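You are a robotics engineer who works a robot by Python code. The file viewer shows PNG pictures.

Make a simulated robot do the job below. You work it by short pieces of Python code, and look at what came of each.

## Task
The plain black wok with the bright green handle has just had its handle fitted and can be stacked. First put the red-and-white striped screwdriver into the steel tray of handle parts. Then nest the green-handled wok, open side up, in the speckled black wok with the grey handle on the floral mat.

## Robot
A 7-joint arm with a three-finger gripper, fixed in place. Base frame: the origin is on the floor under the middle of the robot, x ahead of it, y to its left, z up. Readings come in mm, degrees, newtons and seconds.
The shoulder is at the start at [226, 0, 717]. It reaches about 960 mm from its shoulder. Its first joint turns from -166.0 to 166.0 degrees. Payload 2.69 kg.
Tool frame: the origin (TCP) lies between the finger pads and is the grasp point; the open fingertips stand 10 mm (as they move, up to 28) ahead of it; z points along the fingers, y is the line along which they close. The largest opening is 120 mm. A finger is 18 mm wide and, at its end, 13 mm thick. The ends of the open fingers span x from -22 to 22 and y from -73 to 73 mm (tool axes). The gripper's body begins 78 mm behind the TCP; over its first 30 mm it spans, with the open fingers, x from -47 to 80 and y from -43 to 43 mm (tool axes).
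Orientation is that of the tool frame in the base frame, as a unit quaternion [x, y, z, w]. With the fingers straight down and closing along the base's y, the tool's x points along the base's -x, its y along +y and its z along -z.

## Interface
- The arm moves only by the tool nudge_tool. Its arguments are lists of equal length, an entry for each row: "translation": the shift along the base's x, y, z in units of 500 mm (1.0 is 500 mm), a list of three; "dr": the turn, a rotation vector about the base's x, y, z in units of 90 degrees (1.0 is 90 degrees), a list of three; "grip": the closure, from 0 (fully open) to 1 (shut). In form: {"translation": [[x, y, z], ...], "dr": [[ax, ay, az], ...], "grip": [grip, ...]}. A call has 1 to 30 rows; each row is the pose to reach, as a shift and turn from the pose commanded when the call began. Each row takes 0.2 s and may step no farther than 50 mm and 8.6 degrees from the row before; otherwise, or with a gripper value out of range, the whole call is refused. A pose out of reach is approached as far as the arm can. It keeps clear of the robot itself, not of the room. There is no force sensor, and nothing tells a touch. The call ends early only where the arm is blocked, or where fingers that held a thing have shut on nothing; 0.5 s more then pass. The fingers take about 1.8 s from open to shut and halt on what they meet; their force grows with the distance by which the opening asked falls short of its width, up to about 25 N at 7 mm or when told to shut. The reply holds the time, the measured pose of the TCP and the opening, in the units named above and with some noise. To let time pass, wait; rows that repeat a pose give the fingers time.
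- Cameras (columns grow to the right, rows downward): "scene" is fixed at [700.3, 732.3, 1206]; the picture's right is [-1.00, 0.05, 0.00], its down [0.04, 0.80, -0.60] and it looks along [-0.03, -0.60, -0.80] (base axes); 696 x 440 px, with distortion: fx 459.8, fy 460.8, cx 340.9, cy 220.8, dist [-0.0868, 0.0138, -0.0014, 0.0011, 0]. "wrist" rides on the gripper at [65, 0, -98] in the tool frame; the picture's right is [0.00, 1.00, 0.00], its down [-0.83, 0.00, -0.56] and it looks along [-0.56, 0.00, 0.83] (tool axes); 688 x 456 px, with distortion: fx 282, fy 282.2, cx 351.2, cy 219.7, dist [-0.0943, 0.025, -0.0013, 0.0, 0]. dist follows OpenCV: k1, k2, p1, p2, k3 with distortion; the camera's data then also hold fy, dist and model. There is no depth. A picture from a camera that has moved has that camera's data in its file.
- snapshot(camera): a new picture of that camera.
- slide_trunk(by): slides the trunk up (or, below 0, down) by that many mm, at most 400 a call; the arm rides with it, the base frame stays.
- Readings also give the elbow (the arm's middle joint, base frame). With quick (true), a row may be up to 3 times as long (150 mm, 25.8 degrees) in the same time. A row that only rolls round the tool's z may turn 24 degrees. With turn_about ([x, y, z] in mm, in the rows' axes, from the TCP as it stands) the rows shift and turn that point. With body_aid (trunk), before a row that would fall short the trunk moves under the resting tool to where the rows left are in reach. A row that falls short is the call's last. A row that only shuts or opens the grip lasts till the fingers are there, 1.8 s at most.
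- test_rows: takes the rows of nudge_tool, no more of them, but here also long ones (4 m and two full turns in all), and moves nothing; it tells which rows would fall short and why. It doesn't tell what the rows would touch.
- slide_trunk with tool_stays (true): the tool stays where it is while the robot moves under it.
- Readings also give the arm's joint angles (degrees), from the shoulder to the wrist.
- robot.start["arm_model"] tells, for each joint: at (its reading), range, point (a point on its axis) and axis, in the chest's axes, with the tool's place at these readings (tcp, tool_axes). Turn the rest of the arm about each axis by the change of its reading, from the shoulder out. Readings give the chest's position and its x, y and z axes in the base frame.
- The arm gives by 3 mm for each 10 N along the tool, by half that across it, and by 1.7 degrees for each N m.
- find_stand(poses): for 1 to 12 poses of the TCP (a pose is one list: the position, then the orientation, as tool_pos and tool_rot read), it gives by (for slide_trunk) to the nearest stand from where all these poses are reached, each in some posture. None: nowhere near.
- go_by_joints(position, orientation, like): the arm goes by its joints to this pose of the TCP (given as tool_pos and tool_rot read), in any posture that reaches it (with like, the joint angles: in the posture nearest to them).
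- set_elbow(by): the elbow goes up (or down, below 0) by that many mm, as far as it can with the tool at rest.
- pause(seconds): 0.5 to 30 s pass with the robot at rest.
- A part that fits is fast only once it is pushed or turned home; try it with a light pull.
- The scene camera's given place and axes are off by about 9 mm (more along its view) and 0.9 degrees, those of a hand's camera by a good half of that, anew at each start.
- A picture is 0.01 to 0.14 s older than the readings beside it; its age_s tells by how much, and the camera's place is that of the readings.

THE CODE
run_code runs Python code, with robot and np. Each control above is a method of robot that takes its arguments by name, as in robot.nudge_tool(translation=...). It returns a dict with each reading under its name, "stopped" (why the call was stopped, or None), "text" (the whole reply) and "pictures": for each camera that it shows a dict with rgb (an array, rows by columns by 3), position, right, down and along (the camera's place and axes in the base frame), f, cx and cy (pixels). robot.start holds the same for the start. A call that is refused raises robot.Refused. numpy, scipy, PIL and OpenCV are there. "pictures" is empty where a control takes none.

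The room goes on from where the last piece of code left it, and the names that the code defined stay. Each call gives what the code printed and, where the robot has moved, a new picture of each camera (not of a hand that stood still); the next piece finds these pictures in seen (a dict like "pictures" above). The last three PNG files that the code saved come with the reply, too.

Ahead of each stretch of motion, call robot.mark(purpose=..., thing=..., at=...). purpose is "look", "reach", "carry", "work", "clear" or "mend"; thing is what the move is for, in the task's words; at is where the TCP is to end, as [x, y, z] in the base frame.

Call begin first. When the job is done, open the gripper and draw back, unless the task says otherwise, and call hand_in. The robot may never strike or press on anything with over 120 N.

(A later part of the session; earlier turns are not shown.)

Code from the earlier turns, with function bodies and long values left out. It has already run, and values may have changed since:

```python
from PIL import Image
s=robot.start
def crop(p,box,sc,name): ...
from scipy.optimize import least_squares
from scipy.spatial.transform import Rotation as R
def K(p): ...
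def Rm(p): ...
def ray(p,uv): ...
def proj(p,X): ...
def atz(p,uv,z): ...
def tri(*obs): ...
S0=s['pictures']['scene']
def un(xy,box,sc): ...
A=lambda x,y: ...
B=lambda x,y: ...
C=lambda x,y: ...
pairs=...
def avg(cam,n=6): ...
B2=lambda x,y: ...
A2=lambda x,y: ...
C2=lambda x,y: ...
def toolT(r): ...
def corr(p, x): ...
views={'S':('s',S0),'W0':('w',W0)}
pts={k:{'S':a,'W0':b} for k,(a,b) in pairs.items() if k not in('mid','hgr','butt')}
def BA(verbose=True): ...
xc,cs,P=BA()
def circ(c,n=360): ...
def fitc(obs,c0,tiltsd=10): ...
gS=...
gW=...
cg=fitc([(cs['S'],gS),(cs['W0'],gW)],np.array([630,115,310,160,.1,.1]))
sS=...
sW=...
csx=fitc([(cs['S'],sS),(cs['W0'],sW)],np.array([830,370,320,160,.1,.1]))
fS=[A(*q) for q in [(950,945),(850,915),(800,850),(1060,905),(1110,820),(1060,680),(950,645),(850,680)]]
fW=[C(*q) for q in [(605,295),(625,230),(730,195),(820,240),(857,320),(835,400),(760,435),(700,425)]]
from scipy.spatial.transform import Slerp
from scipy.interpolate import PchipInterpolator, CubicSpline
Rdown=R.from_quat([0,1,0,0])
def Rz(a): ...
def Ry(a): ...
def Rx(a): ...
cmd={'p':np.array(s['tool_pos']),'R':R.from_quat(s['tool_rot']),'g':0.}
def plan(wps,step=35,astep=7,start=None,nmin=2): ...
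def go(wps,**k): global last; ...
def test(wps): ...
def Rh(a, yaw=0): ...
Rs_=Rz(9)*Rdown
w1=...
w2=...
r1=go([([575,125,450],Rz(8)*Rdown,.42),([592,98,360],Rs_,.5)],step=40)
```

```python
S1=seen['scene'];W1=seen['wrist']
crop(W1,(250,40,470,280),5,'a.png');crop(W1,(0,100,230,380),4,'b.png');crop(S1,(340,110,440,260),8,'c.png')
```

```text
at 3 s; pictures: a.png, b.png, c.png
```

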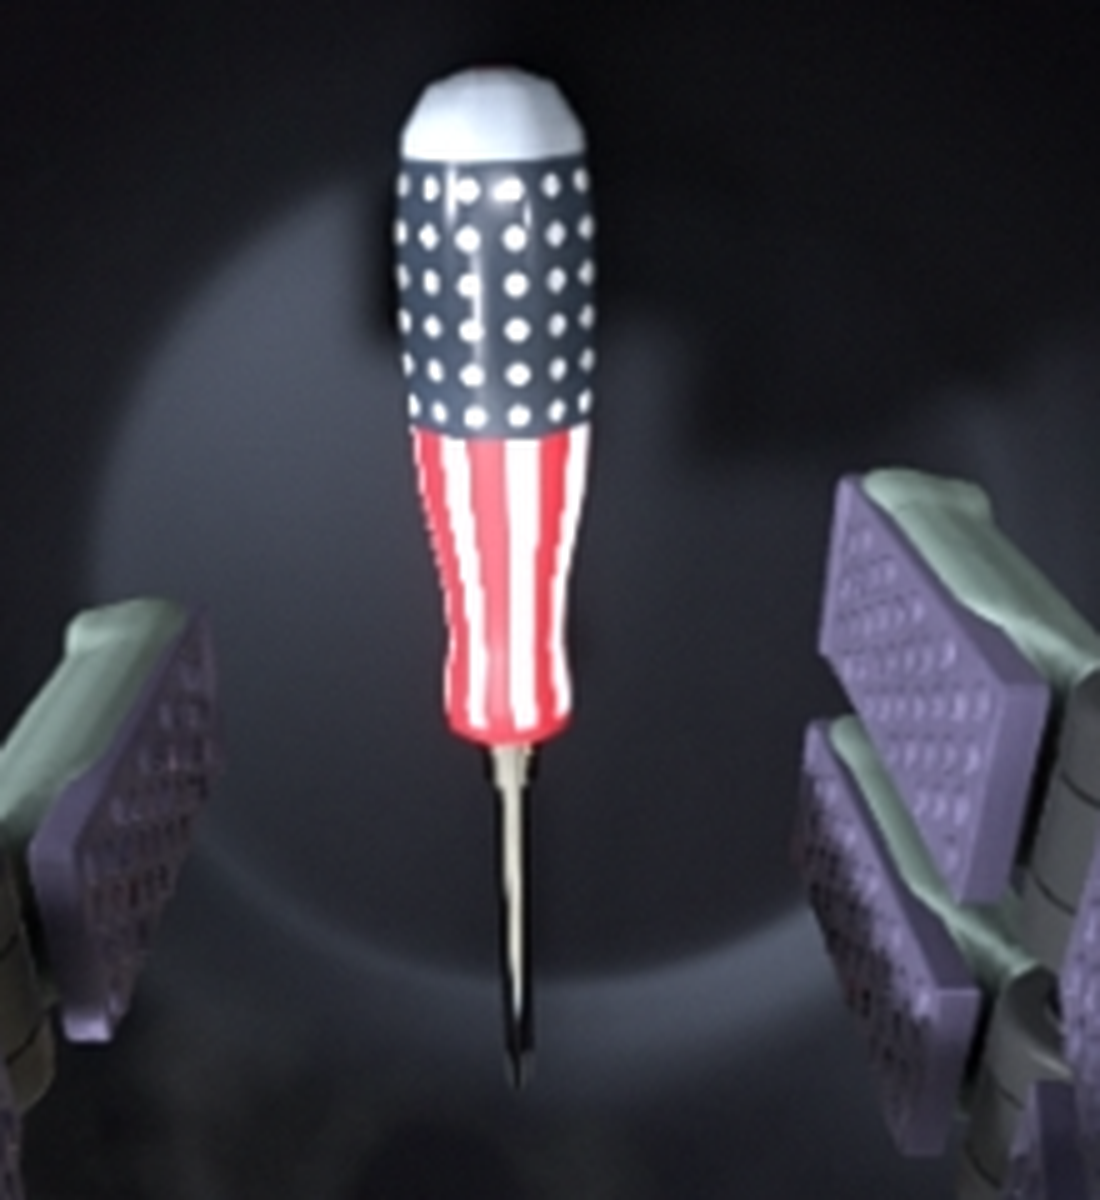

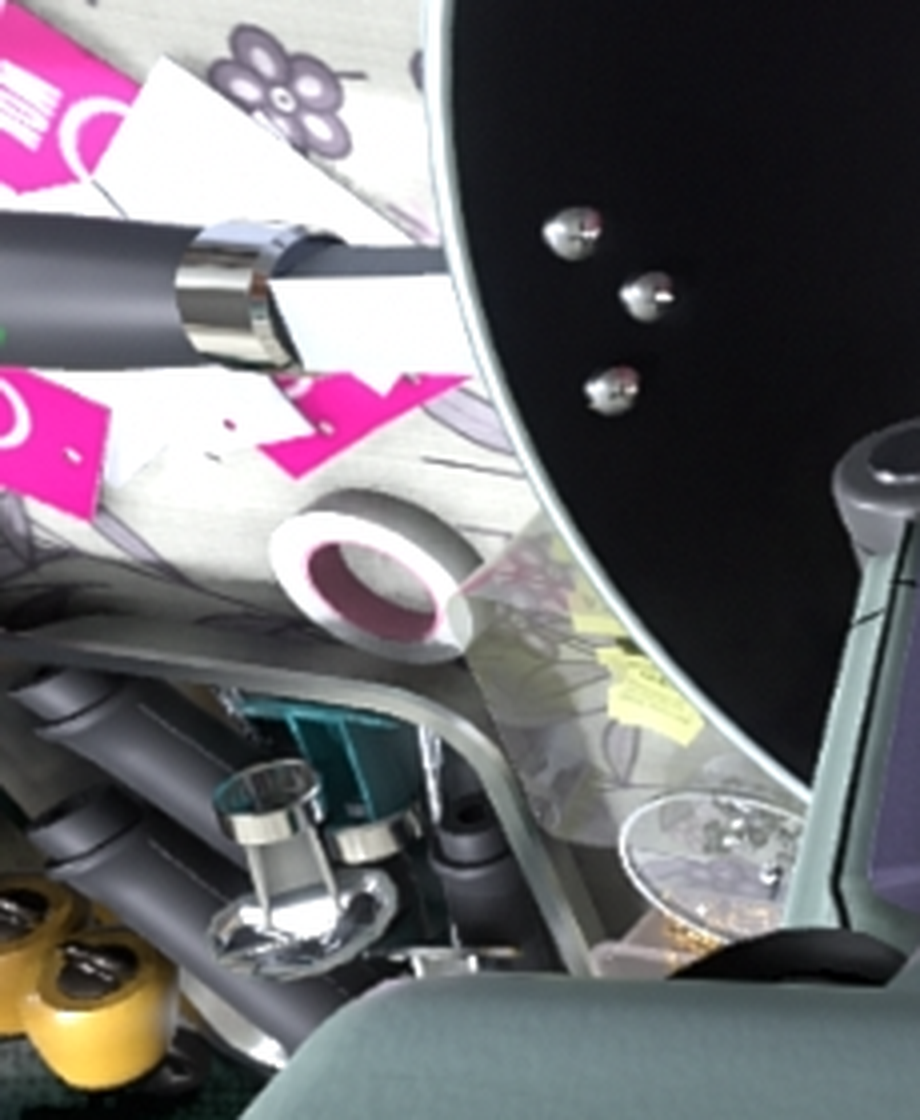

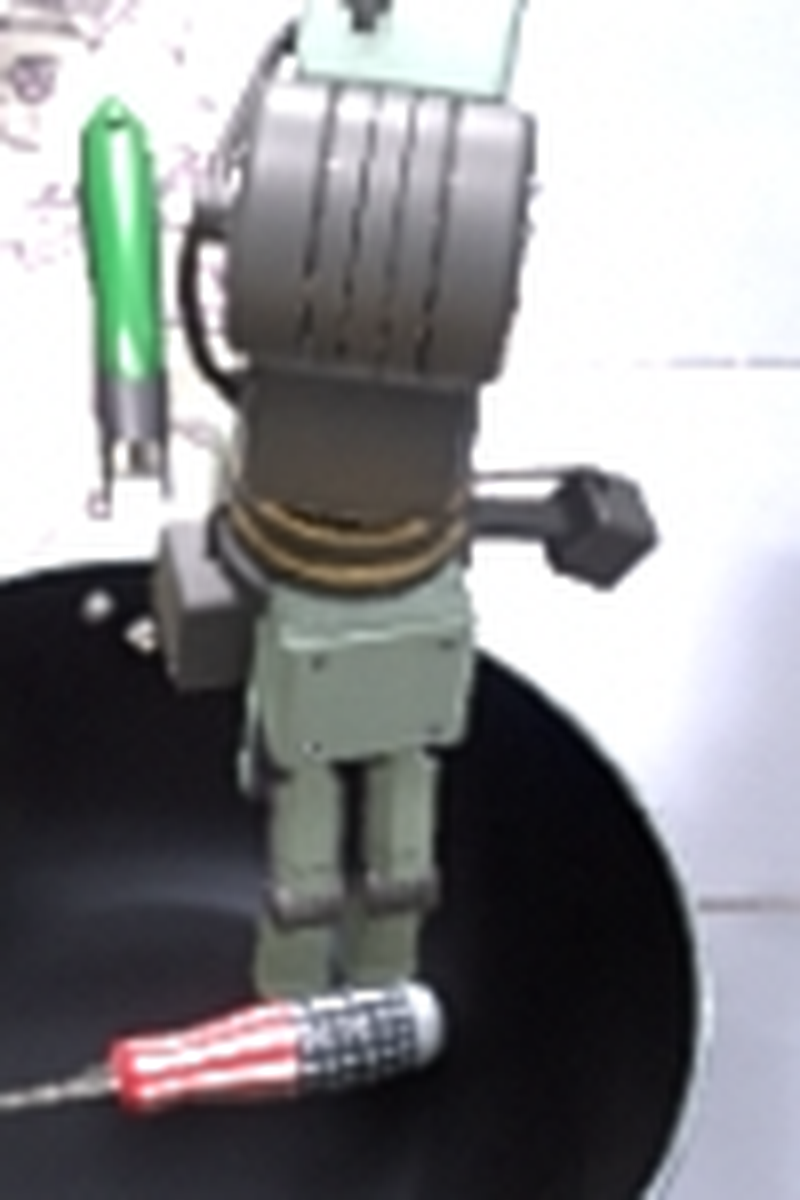

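```python
A3=lambda x,y:un((x,y),(250,40),5);B3=lambda x,y:un((x,y),(0,100),4);C3=lambda x,y:un((x,y),(340,110),8)
views['W1']=('w',W1)
pts['tip']['W1']=A3(519,1090);pts['riv1']['W1']=B3(612,391);pts['riv2']['W1']=B3(573,233);pts['riv3']['W1']=B3(647,296)
pts['ferrule']['W1']=A3(511,738);pts['flower']['W1']=(621,171)
pts['fl3']={'W0':C(357,323),'W1':B3(282,99)}
del pts['tape']
xc,cs,P=BA()
print(tri((cs['S'],pairs['mid'][0]),(cs['W0'],pairs['mid'][1]),(cs['W1'],A3(501,425))))
print(tri((cs['S'],pairs['butt'][0]),(cs['W0'],pairs['butt'][1]),(cs['W1'],A3(492,65))))
print(atz(cs['W1'],[A3(395,250),A3(597,250),A3(411,426),A3(591,423),A3(445,630),A3(568,630)],241))
fW1=[A3(*q) for q in [(90,560),(130,380),(240,235),(340,175),(250,890),(400,970),(600,985),(780,925)]]
fitc([(cs['S'],fS),(cs['W0'],fW),(cs['W1'],fW1)],np.array([630,115,220,80,.1,.1]),.1)
gW1=[B3(437,30),B3(450,250),B3(530,480),B3(650,660),B3(790,790),(616,100),(611,55),(596,5),(608,170),(581,230),(545,274)]
cg=fitc([(cs['S'],gS),(cs['W0'],gW),(cs['W1'],gW1)],cg)
csx=fitc([(cs['S'],sS),(cs['W0'],sW)],csx)
def intool(p,r):
    t,Rt=toolT(r);q=dict(p);q['position']=Rt.inv().apply(p['position']-t)
    for k in['right','down','along']:q[k]=Rt.inv().apply(p[k])
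    return q
def aty(p,uv,y):
    d=ray(p,uv);return p['position']+d*((y-p['position'][1])/d[:,1])[:,None]
Wt=intool(cs['W1'],r1);print(Wt['position'])
print(aty(Wt,[A3(838,477),A3(818,650),A3(1003,683),A3(958,903),A3(806,722),A3(790,850),A3(938,992),A3(900,1155)],30.7).round(1))
St=intool(cs['S'],s)
for y in (10,15,20): print('box',aty(St,[A2(200,332),A2(290,330),A2(232,180),A2(340,180)],y).round(1).tolist(),aty(St,[A2(157,182),A2(197,32)],-y).round(1).tolist())
print('body',aty(St,[A2(355,465),A2(665,460),A2(425,265),A2(765,258)],43).round(1).tolist())
```

```text
[ -1.46   2.29  -6.87  -0.76  -0.55  -0.83  -1.81   6.84  -3.43  -0.27  -0.37   0.17 493.77 175.18   0.01 302.41] 
 [2.04 2.21 2.44 0.12 0.11 0.2  0.53 0.6  0.9  0.14 0.08 0.18 1.26 1.5  0.19 0.55] 21.578812965719262
tip [734.3 120.  236.9] [1.4 0.8 1.7]
ferrule [648.2 104.4 241.7] [1.1 0.6 1.8]
riv1 [647.5 -38.7 299.2] [1.7 1.8 2.4]
riv2 [618.  -39.  298.3] [1.6 2.2 2.9]
riv3 [632.7 -34.3 289.8] [1.6 1.9 2.7]
hend [ 632.2 -255.1  323.6] [2.1 4.3 3.5]
sriv1 [979.  420.6 313.5] [2.2 1.6 2.4]
sriv2 [966.1 432.1 306. ] [2.2 1.6 2.4]
sriv3 [964.4 446.6 312.7] [2.2 1.6 2.4]
flower [596.7 368.5 221.1] [1.2 1.  1.2]
fl2 [997.8  95.6 221.5] [2.6 2.2 3.2]
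fl3 [ 633.7 -161.1  219.6] [ 8.1 19.9 19.8]
res ('fl3', 'W0') [-0.4  3.1]
(array([592.5,  95.2, 242.9]), [array([-0.5, -0.1]), array([-0.5, -0.3]), array([ 1.4, -0.6])])
(array([542.3,  86.4, 243.5]), [array([-0.7,  0.2]), array([-0.8, -0.3]), array([ 1.8, -1.5])])
[[570.25238196  74.69698035 241.        ]
 [565.60272827 104.41185204 241.        ]
 [596.03225734  80.22441355 241.        ]
 [591.13541829 108.26087452 241.        ]
 [629.68804485  90.10905517 241.        ]
 [626.39068196 110.87984009 241.        ]]
[632.7 109.  225.8  83.7  -0.    0. ] rms 1.11
[631.6 109.6 312.5 157.6  -0.7  -0.7] rms 0.7
[841.9 362.3 327.9 158.5  -0.4   0.1] rms 0.84
[  60.23127465   -1.38958958 -105.80639958]
[[ 17.5  30.7  33.2]
 [ -1.   30.7  32.6]
 [ 20.8  30.7 -21.6]
 [  3.4  30.7 -21.8]
 [-10.2  30.7  34. ]
 [-26.8  30.7  33.9]
 [ -4.9  30.7 -21.6]
 [-22.4  30.7 -21.1]]
box [[-40.2, 10.0, -78.3], [-25.7, 10.0, -78.3], [-43.1, 10.0, -114.7], [-26.3, 10.0, -114.2]] [[-46.2, -10.0, -91.5], [-47.0, -10.0, -126.0]]
box [[-42.5, 15.0, -84.6], [-28.2, 15.0, -84.5], [-45.3, 15.0, -120.5], [-28.7, 15.0, -120.0]] [[-44.0, -15.0, -85.8], [-44.9, -15.0, -120.6]]
box [[-44.8, 20.0, -90.8], [-30.6, 20.0, -90.7], [-47.5, 20.0, -126.3], [-31.2, 20.0, -125.8]] [[-41.9, -20.0, -80.0], [-42.8, -20.0, -115.2]]
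body [[-24.2, 43.0, -86.3], [24.6, 43.0, -85.4], [-25.5, 43.0, -133.5], [24.8, 43.0, -133.2]]
at 3 s; pictures: none, as the robot has not moved
```

```python
Rs_=Rz(10.3)*Rdown
robot.mark(purpose='reach',thing='red-and-white striped screwdriver',at=[585,93,257])
r2=go([([586,93.3,295],Rs_,.5),([585,93,257],Rs_,.5)],step=30)
def grip(g,n=1):
    global last
    last=robot.nudge_tool(translation=[[0,0,0]]*n,dr=[[0,0,0]]*n,grip=[g]*n);cmd['g']=g;print(last['stopped'],last['text']);return last
r3=grip(1.)
```

```text
6 rows; None 
clock: 4.6
tool_pos: [583.8, 94.3, 257.0]
tool_rot: [-0.088, 0.996, -0.001, 0.001]
opening: 61.5
joint angles: [48.1, 73.8, -117.1, 117.7, 62.1, -75.2, 67.1]
elbow: [478.1, -230.4, 600.0]
joints allow a turn about the tool's z of: [130.0, -250.0]
trunk travel left (down, up): [-294.0, 319.0]
chest position: [126.5, 1.4, 716.5]
chest axes: [[1.0, 0.0, 0.0], [0.0, 1.0, 0.0], [0.0, 0.0, 1.0]]
None clock: 5.5
tool_pos: [583.8, 94.3, 256.9]
tool_rot: [-0.088, 0.996, -0.001, 0.001]
opening: 27.5
joint angles: [48.1, 73.8, -117.1, 117.8, 62.1, -75.2, 67.0]
elbow: [478.1, -230.4, 600.0]
joints allow a turn about the tool's z of: [130.0, -250.0]
trunk travel left (down, up): [-294.0, 319.0]
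chest position: [126.5, 1.4, 716.5]
chest axes: [[1.0, 0.0, 0.0], [0.0, 1.0, 0.0], [0.0, 0.0, 1.0]]
at 6 s; pictures: scene, wrist
```

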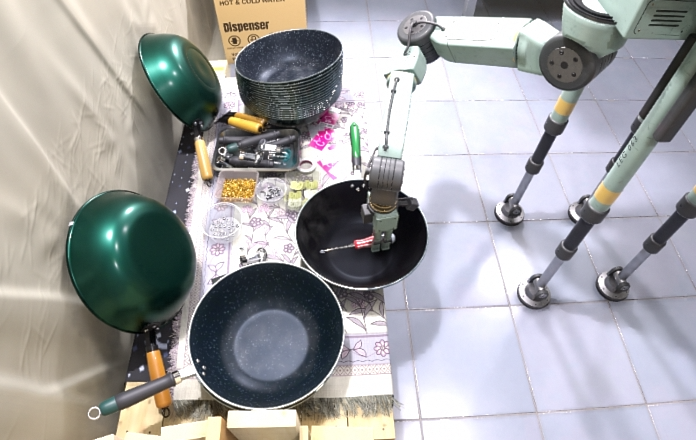

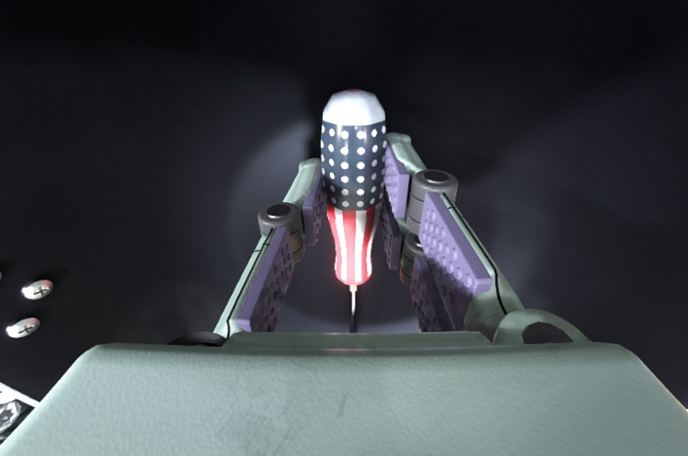

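```python
S2=seen['scene'];W2=seen['wrist']
crop(S2,(215,15,365,135),8,'a.png');crop(S2,(200,105,320,185),11,'b.png')
```

```text
at 6 s; pictures: a.png, b.png
```

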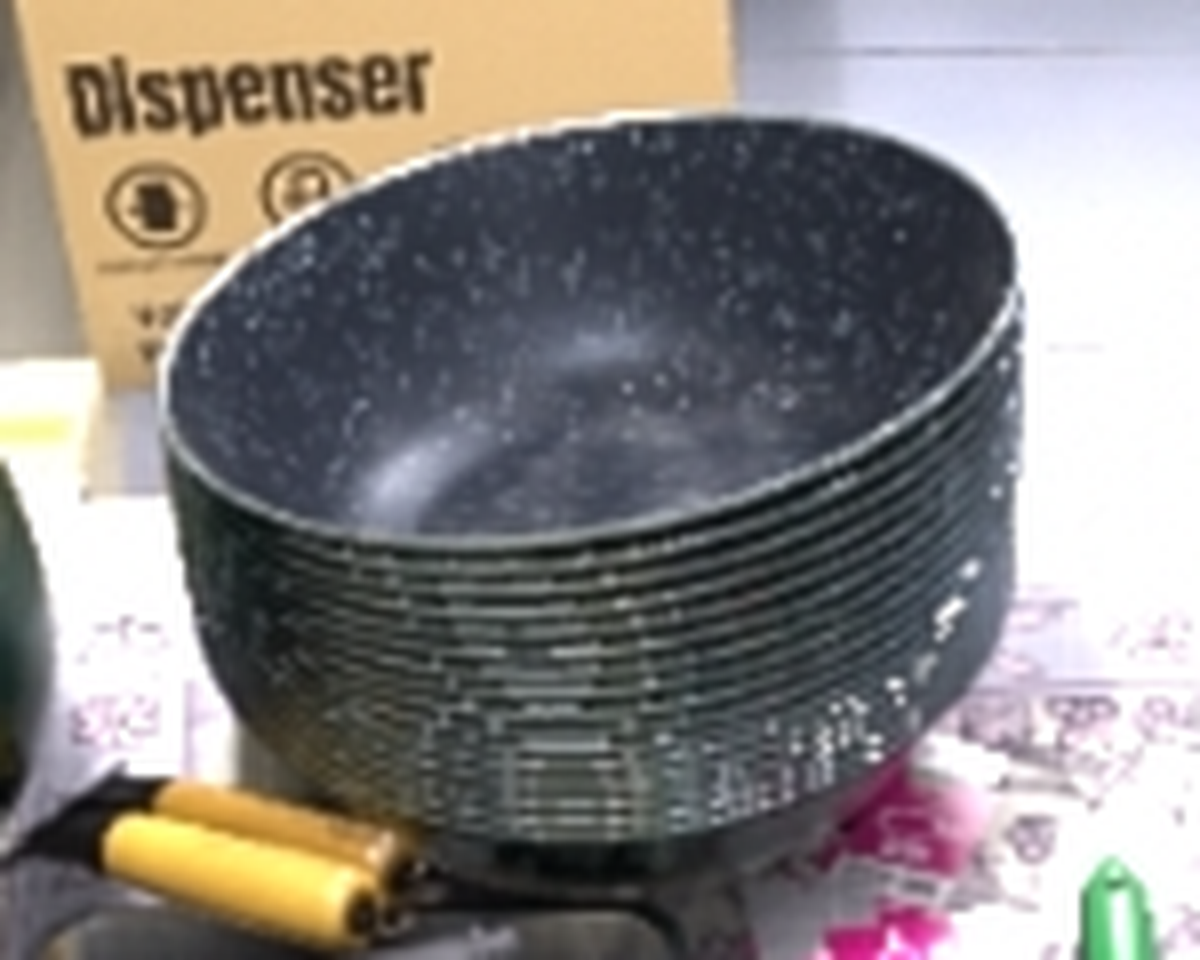

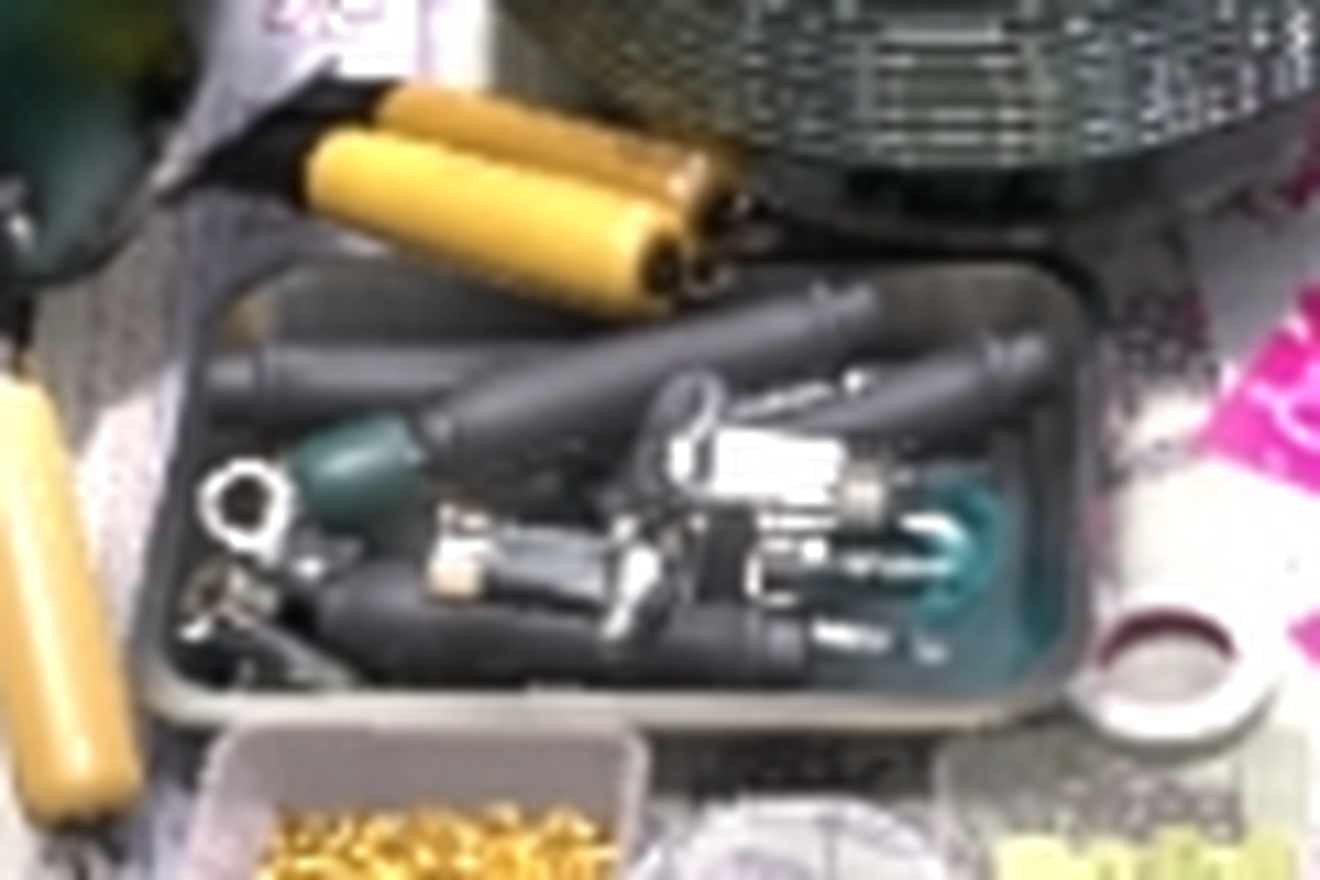

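```python
A4=lambda x,y:un((x,y),(215,15),8);B4=lambda x,y:un((x,y),(200,105),11)
kS=[A4(*q) for q in [(163,400),(200,300),(320,205),(500,138),(720,113),(900,140),(1000,210),(1018,280),(950,385),(800,475),(600,535),(450,545),(300,522),(195,465)]]
kW=[C(*q) for q in [(5,738),(60,768),(110,810),(130,845),(80,856),(10,848)]]
ck=fitc([(cs['S'],kS),(cs['W0'],kW)],np.array([815,-445,410,158,.1,.1]))
kS2=[A4(*q) for q in [(560,842),(700,828),(850,775),(960,690),(1012,600),(420,825),(300,770),(215,680)]]
ck2=fitc([(cs['S'],kS2),(cs['W0'],[C(5,450),C(100,475),C(200,535),C(255,600),C(265,650)])],np.array([815,-445,310,158,.1,.1]),2)
print(tri((cs['S'],B4(1045,352)),(cs['W1'],B3(55,685))),tri((cs['S'],B4(872,300)),(cs['W1'],B3(75,815))),tri((cs['S'],B4(808,640)),(cs['W1'],B3(470,815))),tri((cs['S'],B4(880,495)),(cs['W1'],B3(267,785))),tri((cs['S'],B4(665,262)),(cs['W1'],B3(97,968))),sep='\n')
for z in (255,265,275,285):
    print(z,atz(cs['S'],[B4(1100,400),B4(1085,620),B4(950,712),B4(600,710),B4(250,708),B4(140,620),B4(190,350),B4(900,250)],z)[:,:2].round().tolist(),atz(cs['W1'],[B3(100,655),B3(350,690),B3(520,840),B3(580,965)],z)[:,:2].round().tolist())
```

```text
[ 817.2 -441.3  426.4  157.9    6.3    6. ] rms 0.29
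[ 823.  -487.   280.6  162.5   -4.6    3.3] rms 1.68
(array([ 806.4, -268.4,  256.8]), [array([-0.2,  0.6]), array([-2.3,  0.2])])
(array([ 852.6, -277.2,  268.2]), [array([-0.3,  0.8]), array([-3.2,  0.5])])
(array([ 866.8, -179. ,  241. ]), [array([-0.1,  0.7]), array([-1.6,  0.5])])
(array([ 848.7, -227.1,  250.5]), [array([ 0.1, -0.6]), array([ 2.1, -0.4])])
(array([ 905.5, -277.8,  285.9]), [array([-0. ,  0.1]), array([-0.4,  0.1])])
255 [[791.0, -253.0], [793.0, -173.0], [827.0, -142.0], [916.0, -146.0], [1007.0, -150.0], [1040.0, -182.0], [1040.0, -283.0], [847.0, -314.0]] [[792.0, -248.0], [793.0, -178.0], [854.0, -147.0], [925.0, -148.0]]
265 [[790.0, -243.0], [792.0, -163.0], [825.0, -133.0], [914.0, -136.0], [1004.0, -140.0], [1036.0, -172.0], [1037.0, -272.0], [846.0, -303.0]] [[780.0, -232.0], [781.0, -165.0], [839.0, -136.0], [906.0, -137.0]]
275 [[789.0, -233.0], [791.0, -154.0], [824.0, -123.0], [912.0, -127.0], [1001.0, -131.0], [1033.0, -163.0], [1033.0, -261.0], [844.0, -292.0]] [[768.0, -216.0], [768.0, -153.0], [824.0, -125.0], [887.0, -126.0]]
285 [[788.0, -222.0], [790.0, -144.0], [823.0, -114.0], [910.0, -118.0], [997.0, -122.0], [1029.0, -153.0], [1029.0, -251.0], [843.0, -281.0]] [[755.0, -200.0], [756.0, -140.0], [808.0, -114.0], [869.0, -114.0]]
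at 6 s; pictures: none, as the robot has not moved
```

```python
robot.mark(purpose='carry',thing='red-and-white striped screwdriver',at=[850,-205,290])
r4=go([([587,88,335],Rs_,1),([640,15,395],Rz(8)*Rdown,1),([780,-140,395],Rz(1)*Rdown,1),([830,-190,365],Rdown,1)],step=36)
```

```text
16 rows; None 
clock: 9.2
tool_pos: [829.7, -189.4, 366.3]
tool_rot: [-0.001, 1.0, -0.001, 0.002]
opening: 27.5
joint angles: [50.8, 82.7, -97.9, 66.0, 86.3, -79.6, 16.1]
elbow: [478.4, -253.5, 670.4]
joints allow a turn about the tool's z of: [160.0, -180.0]
trunk travel left (down, up): [-294.0, 319.0]
chest position: [126.4, 0.5, 717.0]
chest axes: [[1.0, 0.0, -0.0001], [0.0, 1.0, 0.0], [0.0001, 0.0, 1.0]]
at 9 s; pictures: scene, wrist
```

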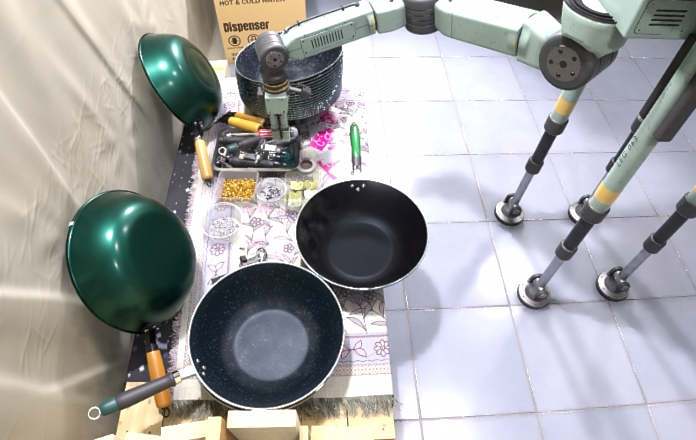

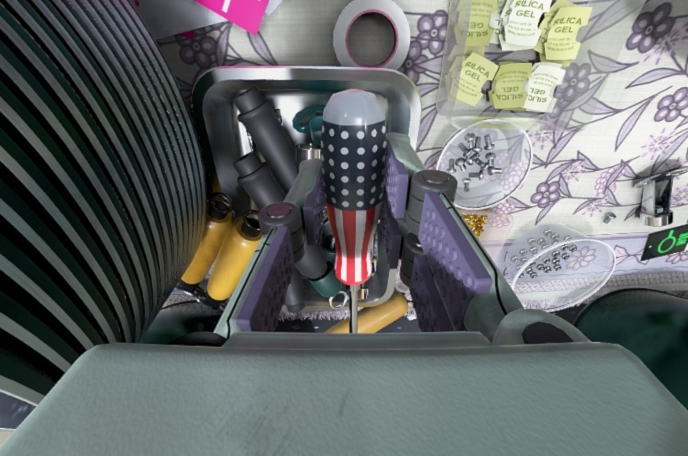

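```python
S3=seen['scene'];W3=seen['wrist'];views['W3']=('w',W3);cs['W3']=corr(W3,xc[6:12])
def crop(p,box,sc,name,gam=1.):
    a=(255*(p['rgb']/255.)**gam).astype(np.uint8)
    im=Image.fromarray(a).crop(box); im=im.resize((im.width*sc,im.height*sc),Image.LANCZOS); im.save(name)
crop(W3,(180,50,450,340),4,'a.png',.6)
crop(W1,(0,245,170,365),7,'b.png',.6)
Sm=dict(S0);Sm['rgb']=np.mean([S0['rgb'],S1['rgb'],S2['rgb']],0)
crop(Sm,(200,105,320,185),11,'c.png',.65)
for z in (250,256,262): print(atz(cs['W3'],[(300,67),(193,110),(420,110),(394,285),(330,312)],z).round().tolist())
```

```text
[[790.0, -228.0, 250.0], [817.0, -315.0, 250.0], [819.0, -140.0, 250.0], [1009.0, -144.0, 250.0], [1058.0, -219.0, 250.0]]
[[789.0, -227.0, 256.0], [816.0, -311.0, 256.0], [818.0, -141.0, 256.0], [1003.0, -145.0, 256.0], [1050.0, -218.0, 256.0]]
[[788.0, -226.0, 262.0], [815.0, -308.0, 262.0], [816.0, -143.0, 262.0], [996.0, -147.0, 262.0], [1042.0, -217.0, 262.0]]
at 9 s; pictures: a.png, b.png, c.png
```

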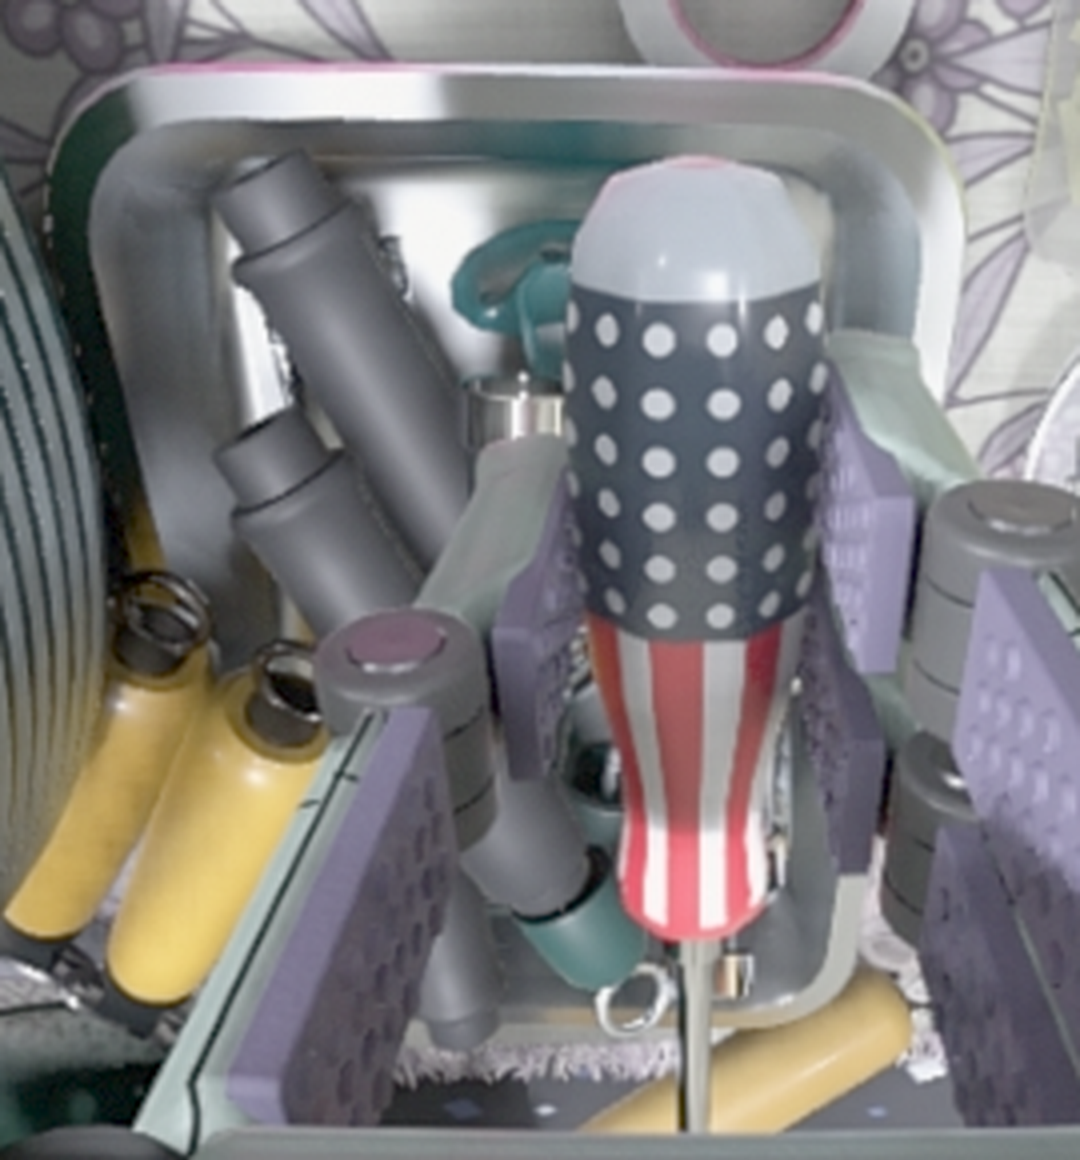

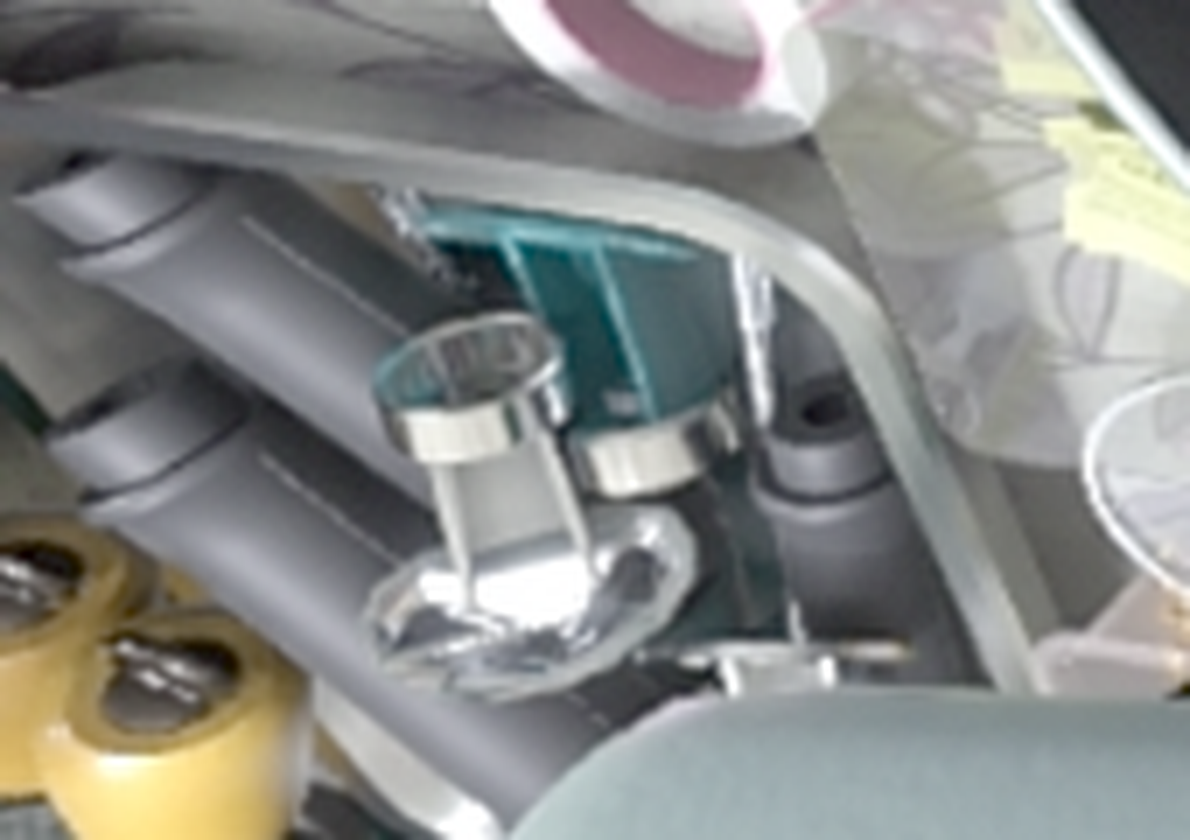

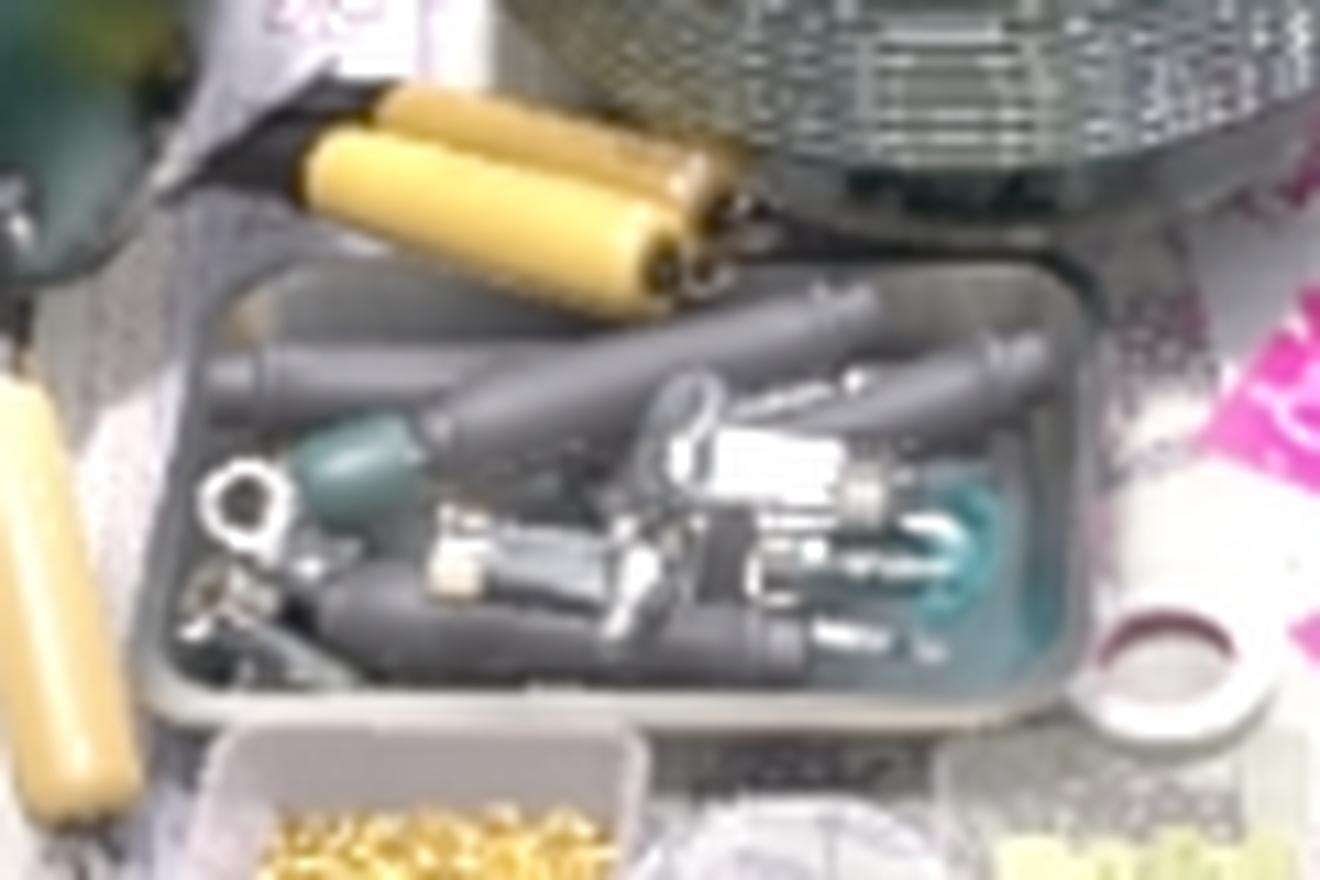

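```python
A5=lambda x,y:un((x,y),(180,50),4);B5=lambda x,y:un((x,y),(0,245),7)
pts['ring']={'S':B4(245,503),'W3':A5(632,1000)}
pts['h1']={'S':B4(1045,355),'W1':B5(75,168),'W3':A5(258,172)}
pts['h2']={'S':B4(872,305),'W1':B5(122,400),'W3':A5(255,432)}
pts['tape']={'S':B4(1168,655),'W1':B3(371,588),'W3':(371,38)}
pts['cup']={'S':A(262,651),'W0':C(720,730),'W3':(561,273)}
xc,cs,P=BA()
def t3(n,**o): print(n,*tri(*[(cs[k],v) for k,v in o.items()]))
t3('br1 ring top',S=B4(862,475),W1=B5(455,440),W3=A5(520,420))
t3('br1 plate top',S=B4(690,400),W1=B5(520,695))
t3('br1 plate ctr',S=B4(685,455),W1=B5(530,600))
t3('br1 plate +y',S=B4(680,530),W1=B5(695,550))
t3('br2 plate +y',S=B4(620,635),W1=B5(905,652))
t3('br2 plate -y',S=B4(630,520),W1=B5(640,655))
t3('teal ring',S=B4(770,545),W1=B5(650,475))
t3('teal plate -y',S=B4(965,480),W1=B5(420,215),W3=A5(455,290))
t3('h3',S=B4(808,640),W1=B5(822,410))
t3('cap',S=B4(355,468),W3=A5(585,930))
t3('h2 e',S=B4(430,440),W3=A5(535,865))
Wt=intool(cs['W3'],r4)
for uv,uv2,w in [(A5(566,350),A5(830,350),30),(A5(588,615),A5(808,615),28.4),(A5(620,870),A5(770,870),22)]:
    a,b=ray(Wt,uv),ray(Wt,uv2);d=w/np.linalg.norm(a-b);m=(a+b)/np.linalg.norm(a+b);print((Wt['position']+m*d).round(1))
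```

```text
[ -1.83   2.22  -4.49  -0.8   -0.49  -0.92  -1.78   7.11  -3.12  -0.15  -0.35   0.12 492.73 175.17   0.07 302.25] 
 [1.84 1.87 1.75 0.1  0.09 0.09 0.51 0.52 0.88 0.09 0.06 0.07 1.1  1.27 0.08 0.53] 29.196263955878216
tip [733.7 120.3 236.7] [1.3 0.7 1.6]
ferrule [647.9 104.6 241.6] [1.  0.6 1.7]
riv1 [646.9 -37.7 299.9] [1.4 1.6 2.1]
riv2 [617.5 -38.  299.2] [1.3 1.9 2.6]
riv3 [632.2 -33.4 290.5] [1.3 1.6 2.4]
hend [ 631.7 -253.2  324.2] [1.4 3.9 3.2]
sriv1 [977.2 420.8 313.2] [1.7 1.1 2.1]
sriv2 [964.4 432.3 305.8] [1.7 1.1 2.1]
sriv3 [962.6 446.7 312.5] [1.7 1.1 2.1]
flower [596.2 368.4 220.8] [0.8 1.  1.1]
fl2 [996.1  96.6 221.3] [2.1 1.9 3. ]
fl3 [ 633.  -159.   221.3] [ 7.9 19.1 18.9]
ring [1011.  -206.8  269. ] [1.8 0.8 1.7]
h1 [ 805.1 -269.9  254.3] [0.7 0.7 1.2]
h2 [ 850.9 -275.7  265.8] [0.8 0.7 1.3]
tape [ 771.8 -177.9  234.8] [0.7 0.6 1.1]
cup [981.3  35.2 262.3] [1.1 1.  1.2]
res ('fl3', 'W0') [-0.4  3.6]
res ('cup', 'W0') [ 0.5 -3.3]
br1 ring top [ 851.7 -222.1  262.1] [array([-0.1, -0.9]), array([ 0.5, -2.3]), array([3. , 1.8])]
br1 plate top [ 893.3 -212.8  289.8] [array([-0.3,  1.6]), array([-4.9,  1.4])]
br1 plate ctr [ 897.3 -223.6  267. ] [array([ 0.1, -0.3]), array([ 0.9, -0.3])]
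br1 plate +y [ 899.7 -206.9  252.7] [array([-0.1,  0.6]), array([-1.5,  0.4])]
br2 plate +y [ 910.6 -162.6  261.1] [array([-0. ,  0.4]), array([-0.9,  0.3])]
br2 plate -y [ 909.9 -204.5  266.6] [array([ 0.2, -1.2]), array([ 3.5, -1. ])]
teal ring [ 875.7 -204.3  251.8] [array([ 0. , -0.1]), array([ 0.4, -0.1])]
teal plate -y [ 829.  -239.7  237.6] [array([-0.6,  0.1]), array([-0.1,  0.7]), array([-0.7, -3.3])]
h3 [ 865.6 -177.7  240.8] [array([-0.1,  0.5]), array([-1.3,  0.4])]
cap [ 983.4 -218.   269.5] [array([0. , 0.1]), array([-0.1,  0.1])]
h2 e [ 964.9 -230.1  266.2] [array([0.2, 0.3]), array([-0.5,  0.9])]
[19.3 -0.8 23.1]
[-15.2  -0.7  21.9]
[-55.9  -1.   17.4]
at 9 s; pictures: none, as the robot has not moved
```

```python
Rt_=Rz(-9)*Ry(-6)*Rdown
robot.mark(purpose='carry',thing='red-and-white striped screwdriver',at=[848,-191,290])
r5=go([([847,-191,320],Rt_,1),([848,-191,297],Rt_,1)],step=20,astep=4)
```

```text
6 rows; None 
clock: 10.7
tool_pos: [847.5, -192.7, 296.8]
tool_rot: [0.077, 0.996, -0.003, 0.053]
opening: 27.5
joint angles: [49.4, 77.1, -100.8, 62.2, 80.7, -69.0, 24.6]
elbow: [481.2, -243.4, 628.9]
joints allow a turn about the tool's z of: [150.0, -190.0]
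trunk travel left (down, up): [-294.0, 319.0]
chest position: [125.7, 0.4, 716.7]
chest axes: [[1.0, 0.0, 0.0], [0.0, 1.0, 0.0], [0.0, 0.0, 1.0]]
at 11 s; pictures: scene, wrist
```

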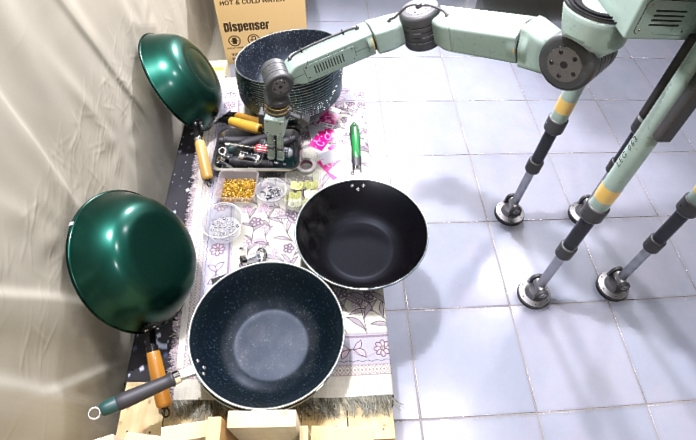

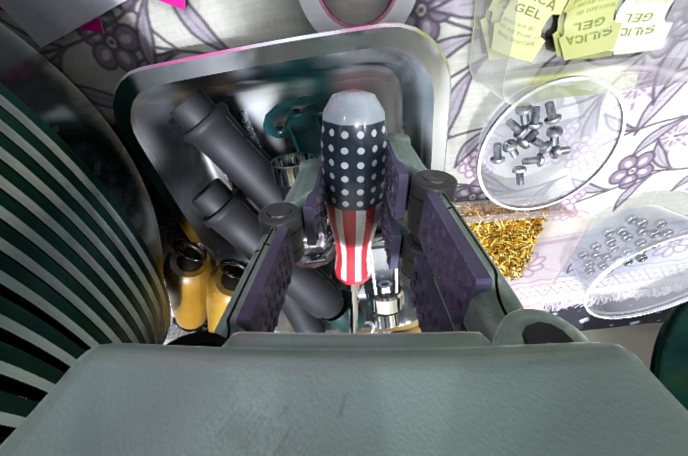

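```python
S4=seen['scene'];W4=seen['wrist'];cs['W4']=corr(W4,xc[6:12])
def side(ps,box,sc,name,gam=.7):
    ims=[np.array(Image.fromarray((255*(p['rgb']/255.)**gam).astype(np.uint8)).crop(box).resize(((box[2]-box[0])*sc,(box[3]-box[1])*sc),Image.LANCZOS)) for p in ps]
    Image.fromarray(np.hstack(ims)).save(name)
side([W3,W4],(250,70,430,340),4,'a.png')
side([S2,S4],(205,115,310,180),7,'b.png')
```

```text
at 11 s; pictures: a.png, b.png
```

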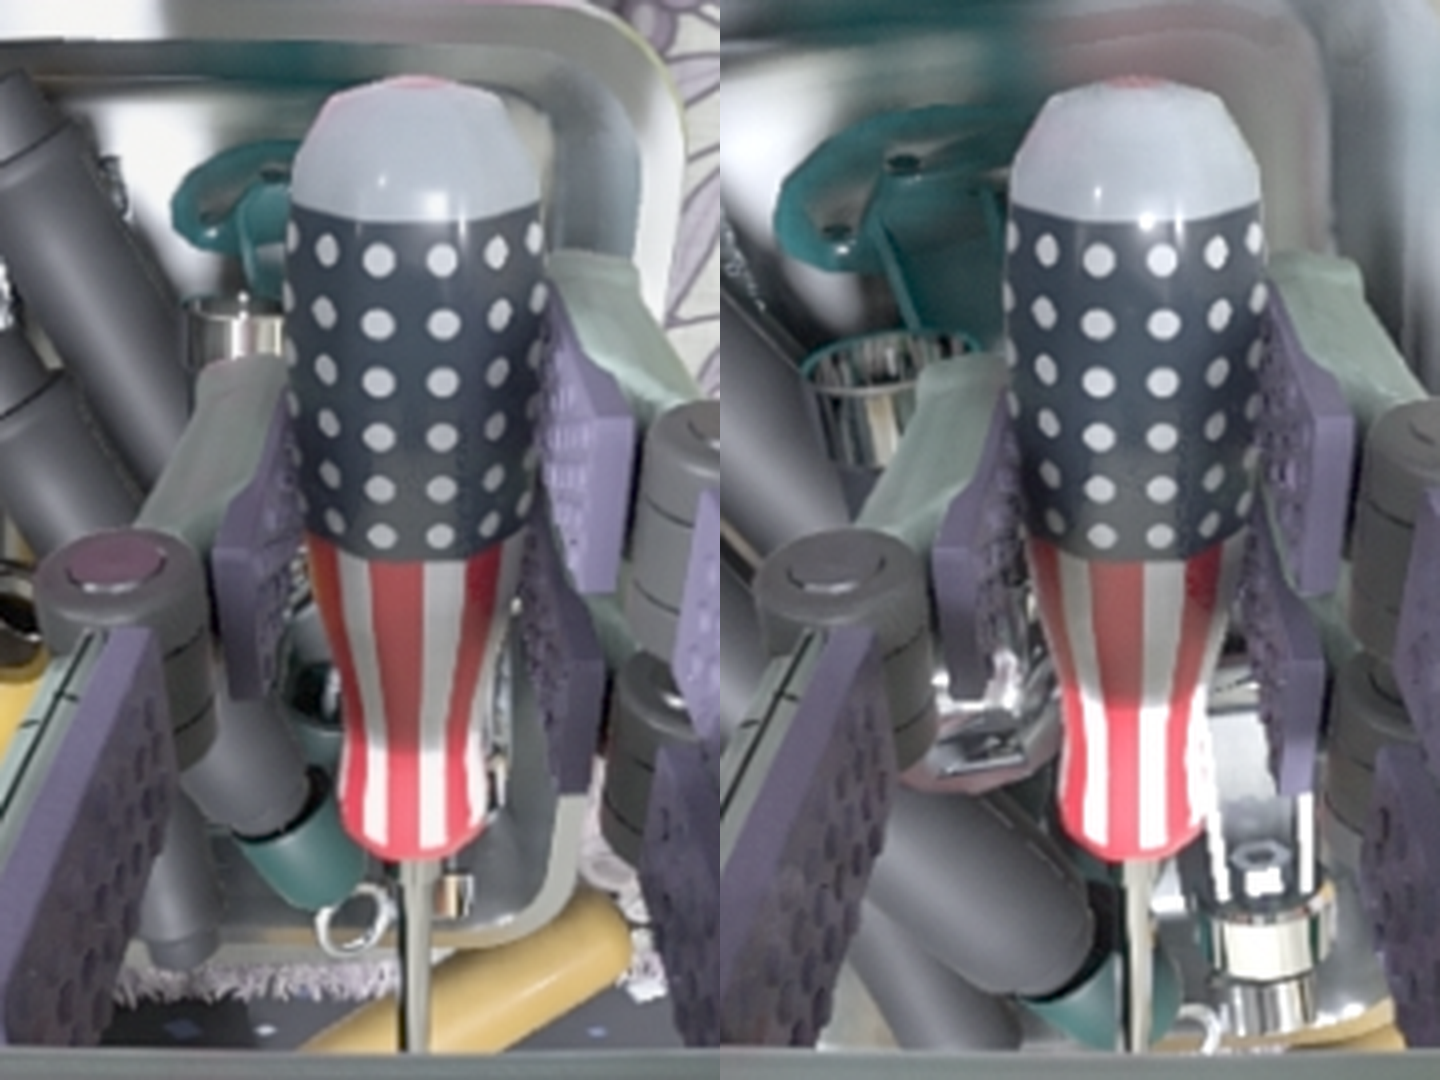

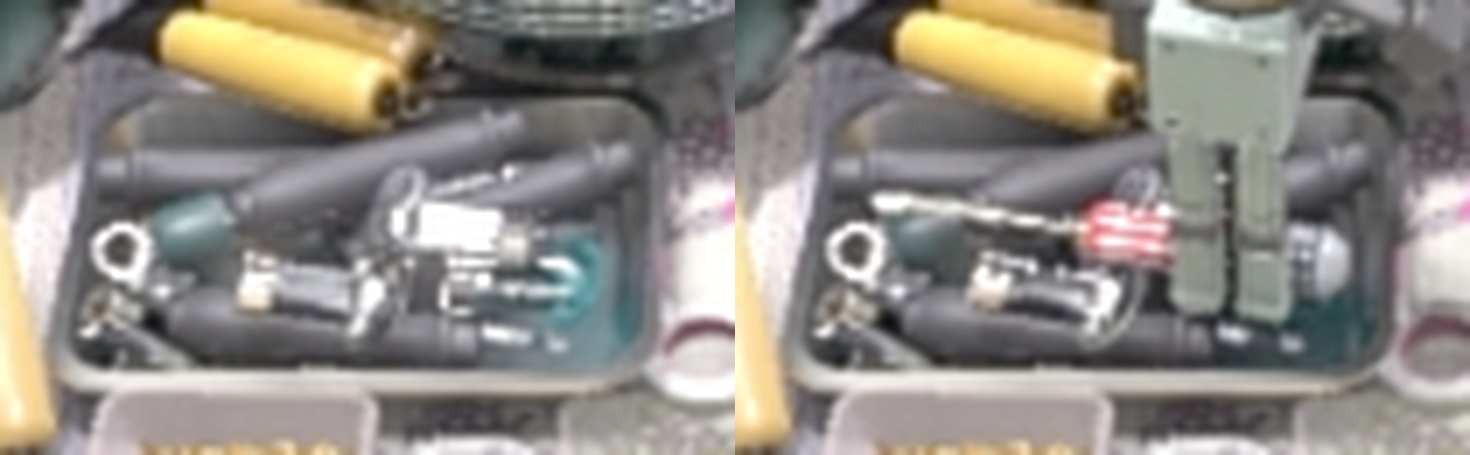

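```python
side([S2,S3,S4],(232,135,282,172),11,'b.png',.9)
crop(W4,(250,80,430,340),5,'a.png',.6)
D3=lambda x,y:un((x,y),(250,70),4);D4=lambda x,y:un((x-720,y),(250,70),4);E4=lambda x,y:un((x-735,y),(205,115),7)
t3('teal riv top',W3=D3(272,178),W4=D4(903,163))
t3('teal riv',W3=D3(212,222),W4=D4(838,234))
t3('butt',S=E4(1347,264),W4=D4(1135,80))
t3('ferr',S=E4(1080,228),W4=D4(1133,850))
t3('br2 ring',S=E4(988,275),W4=D4(1268,945))
t3('br1 ring -y',W3=D3(185,315),W4=D4(803,385))
t3('br1 ring top',W3=D3(242,315),W4=D4(890,395))
```

```text
teal riv top [ 824.3 -218.7  241.8] [array([-0.1, -0.1]), array([0.1, 0.1])]
teal riv [ 834.6 -232.4  235.6] [array([-0.1, -0.1]), array([0.1, 0.1])]
butt [ 808.9 -184.9  276.1] [array([-0.3, -0. ]), array([-0. , -1.9])]
ferr [ 916.6 -201.   285.7] [array([-0.3, -0.4]), array([ 1.1, -2. ])]
br2 ring [ 953.3 -182.   280.4] [array([-0.4, -0.6]), array([ 1.4, -2.6])]
br1 ring -y [ 844.8 -234.7  262.1] [array([-0.3, -0.4]), array([0.6, 0.5])]
br1 ring top [ 842.9 -221.7  270.2] [array([0.8, 0.8]), array([-1.3, -1. ])]
at 11 s; pictures: b.png, a.png
```

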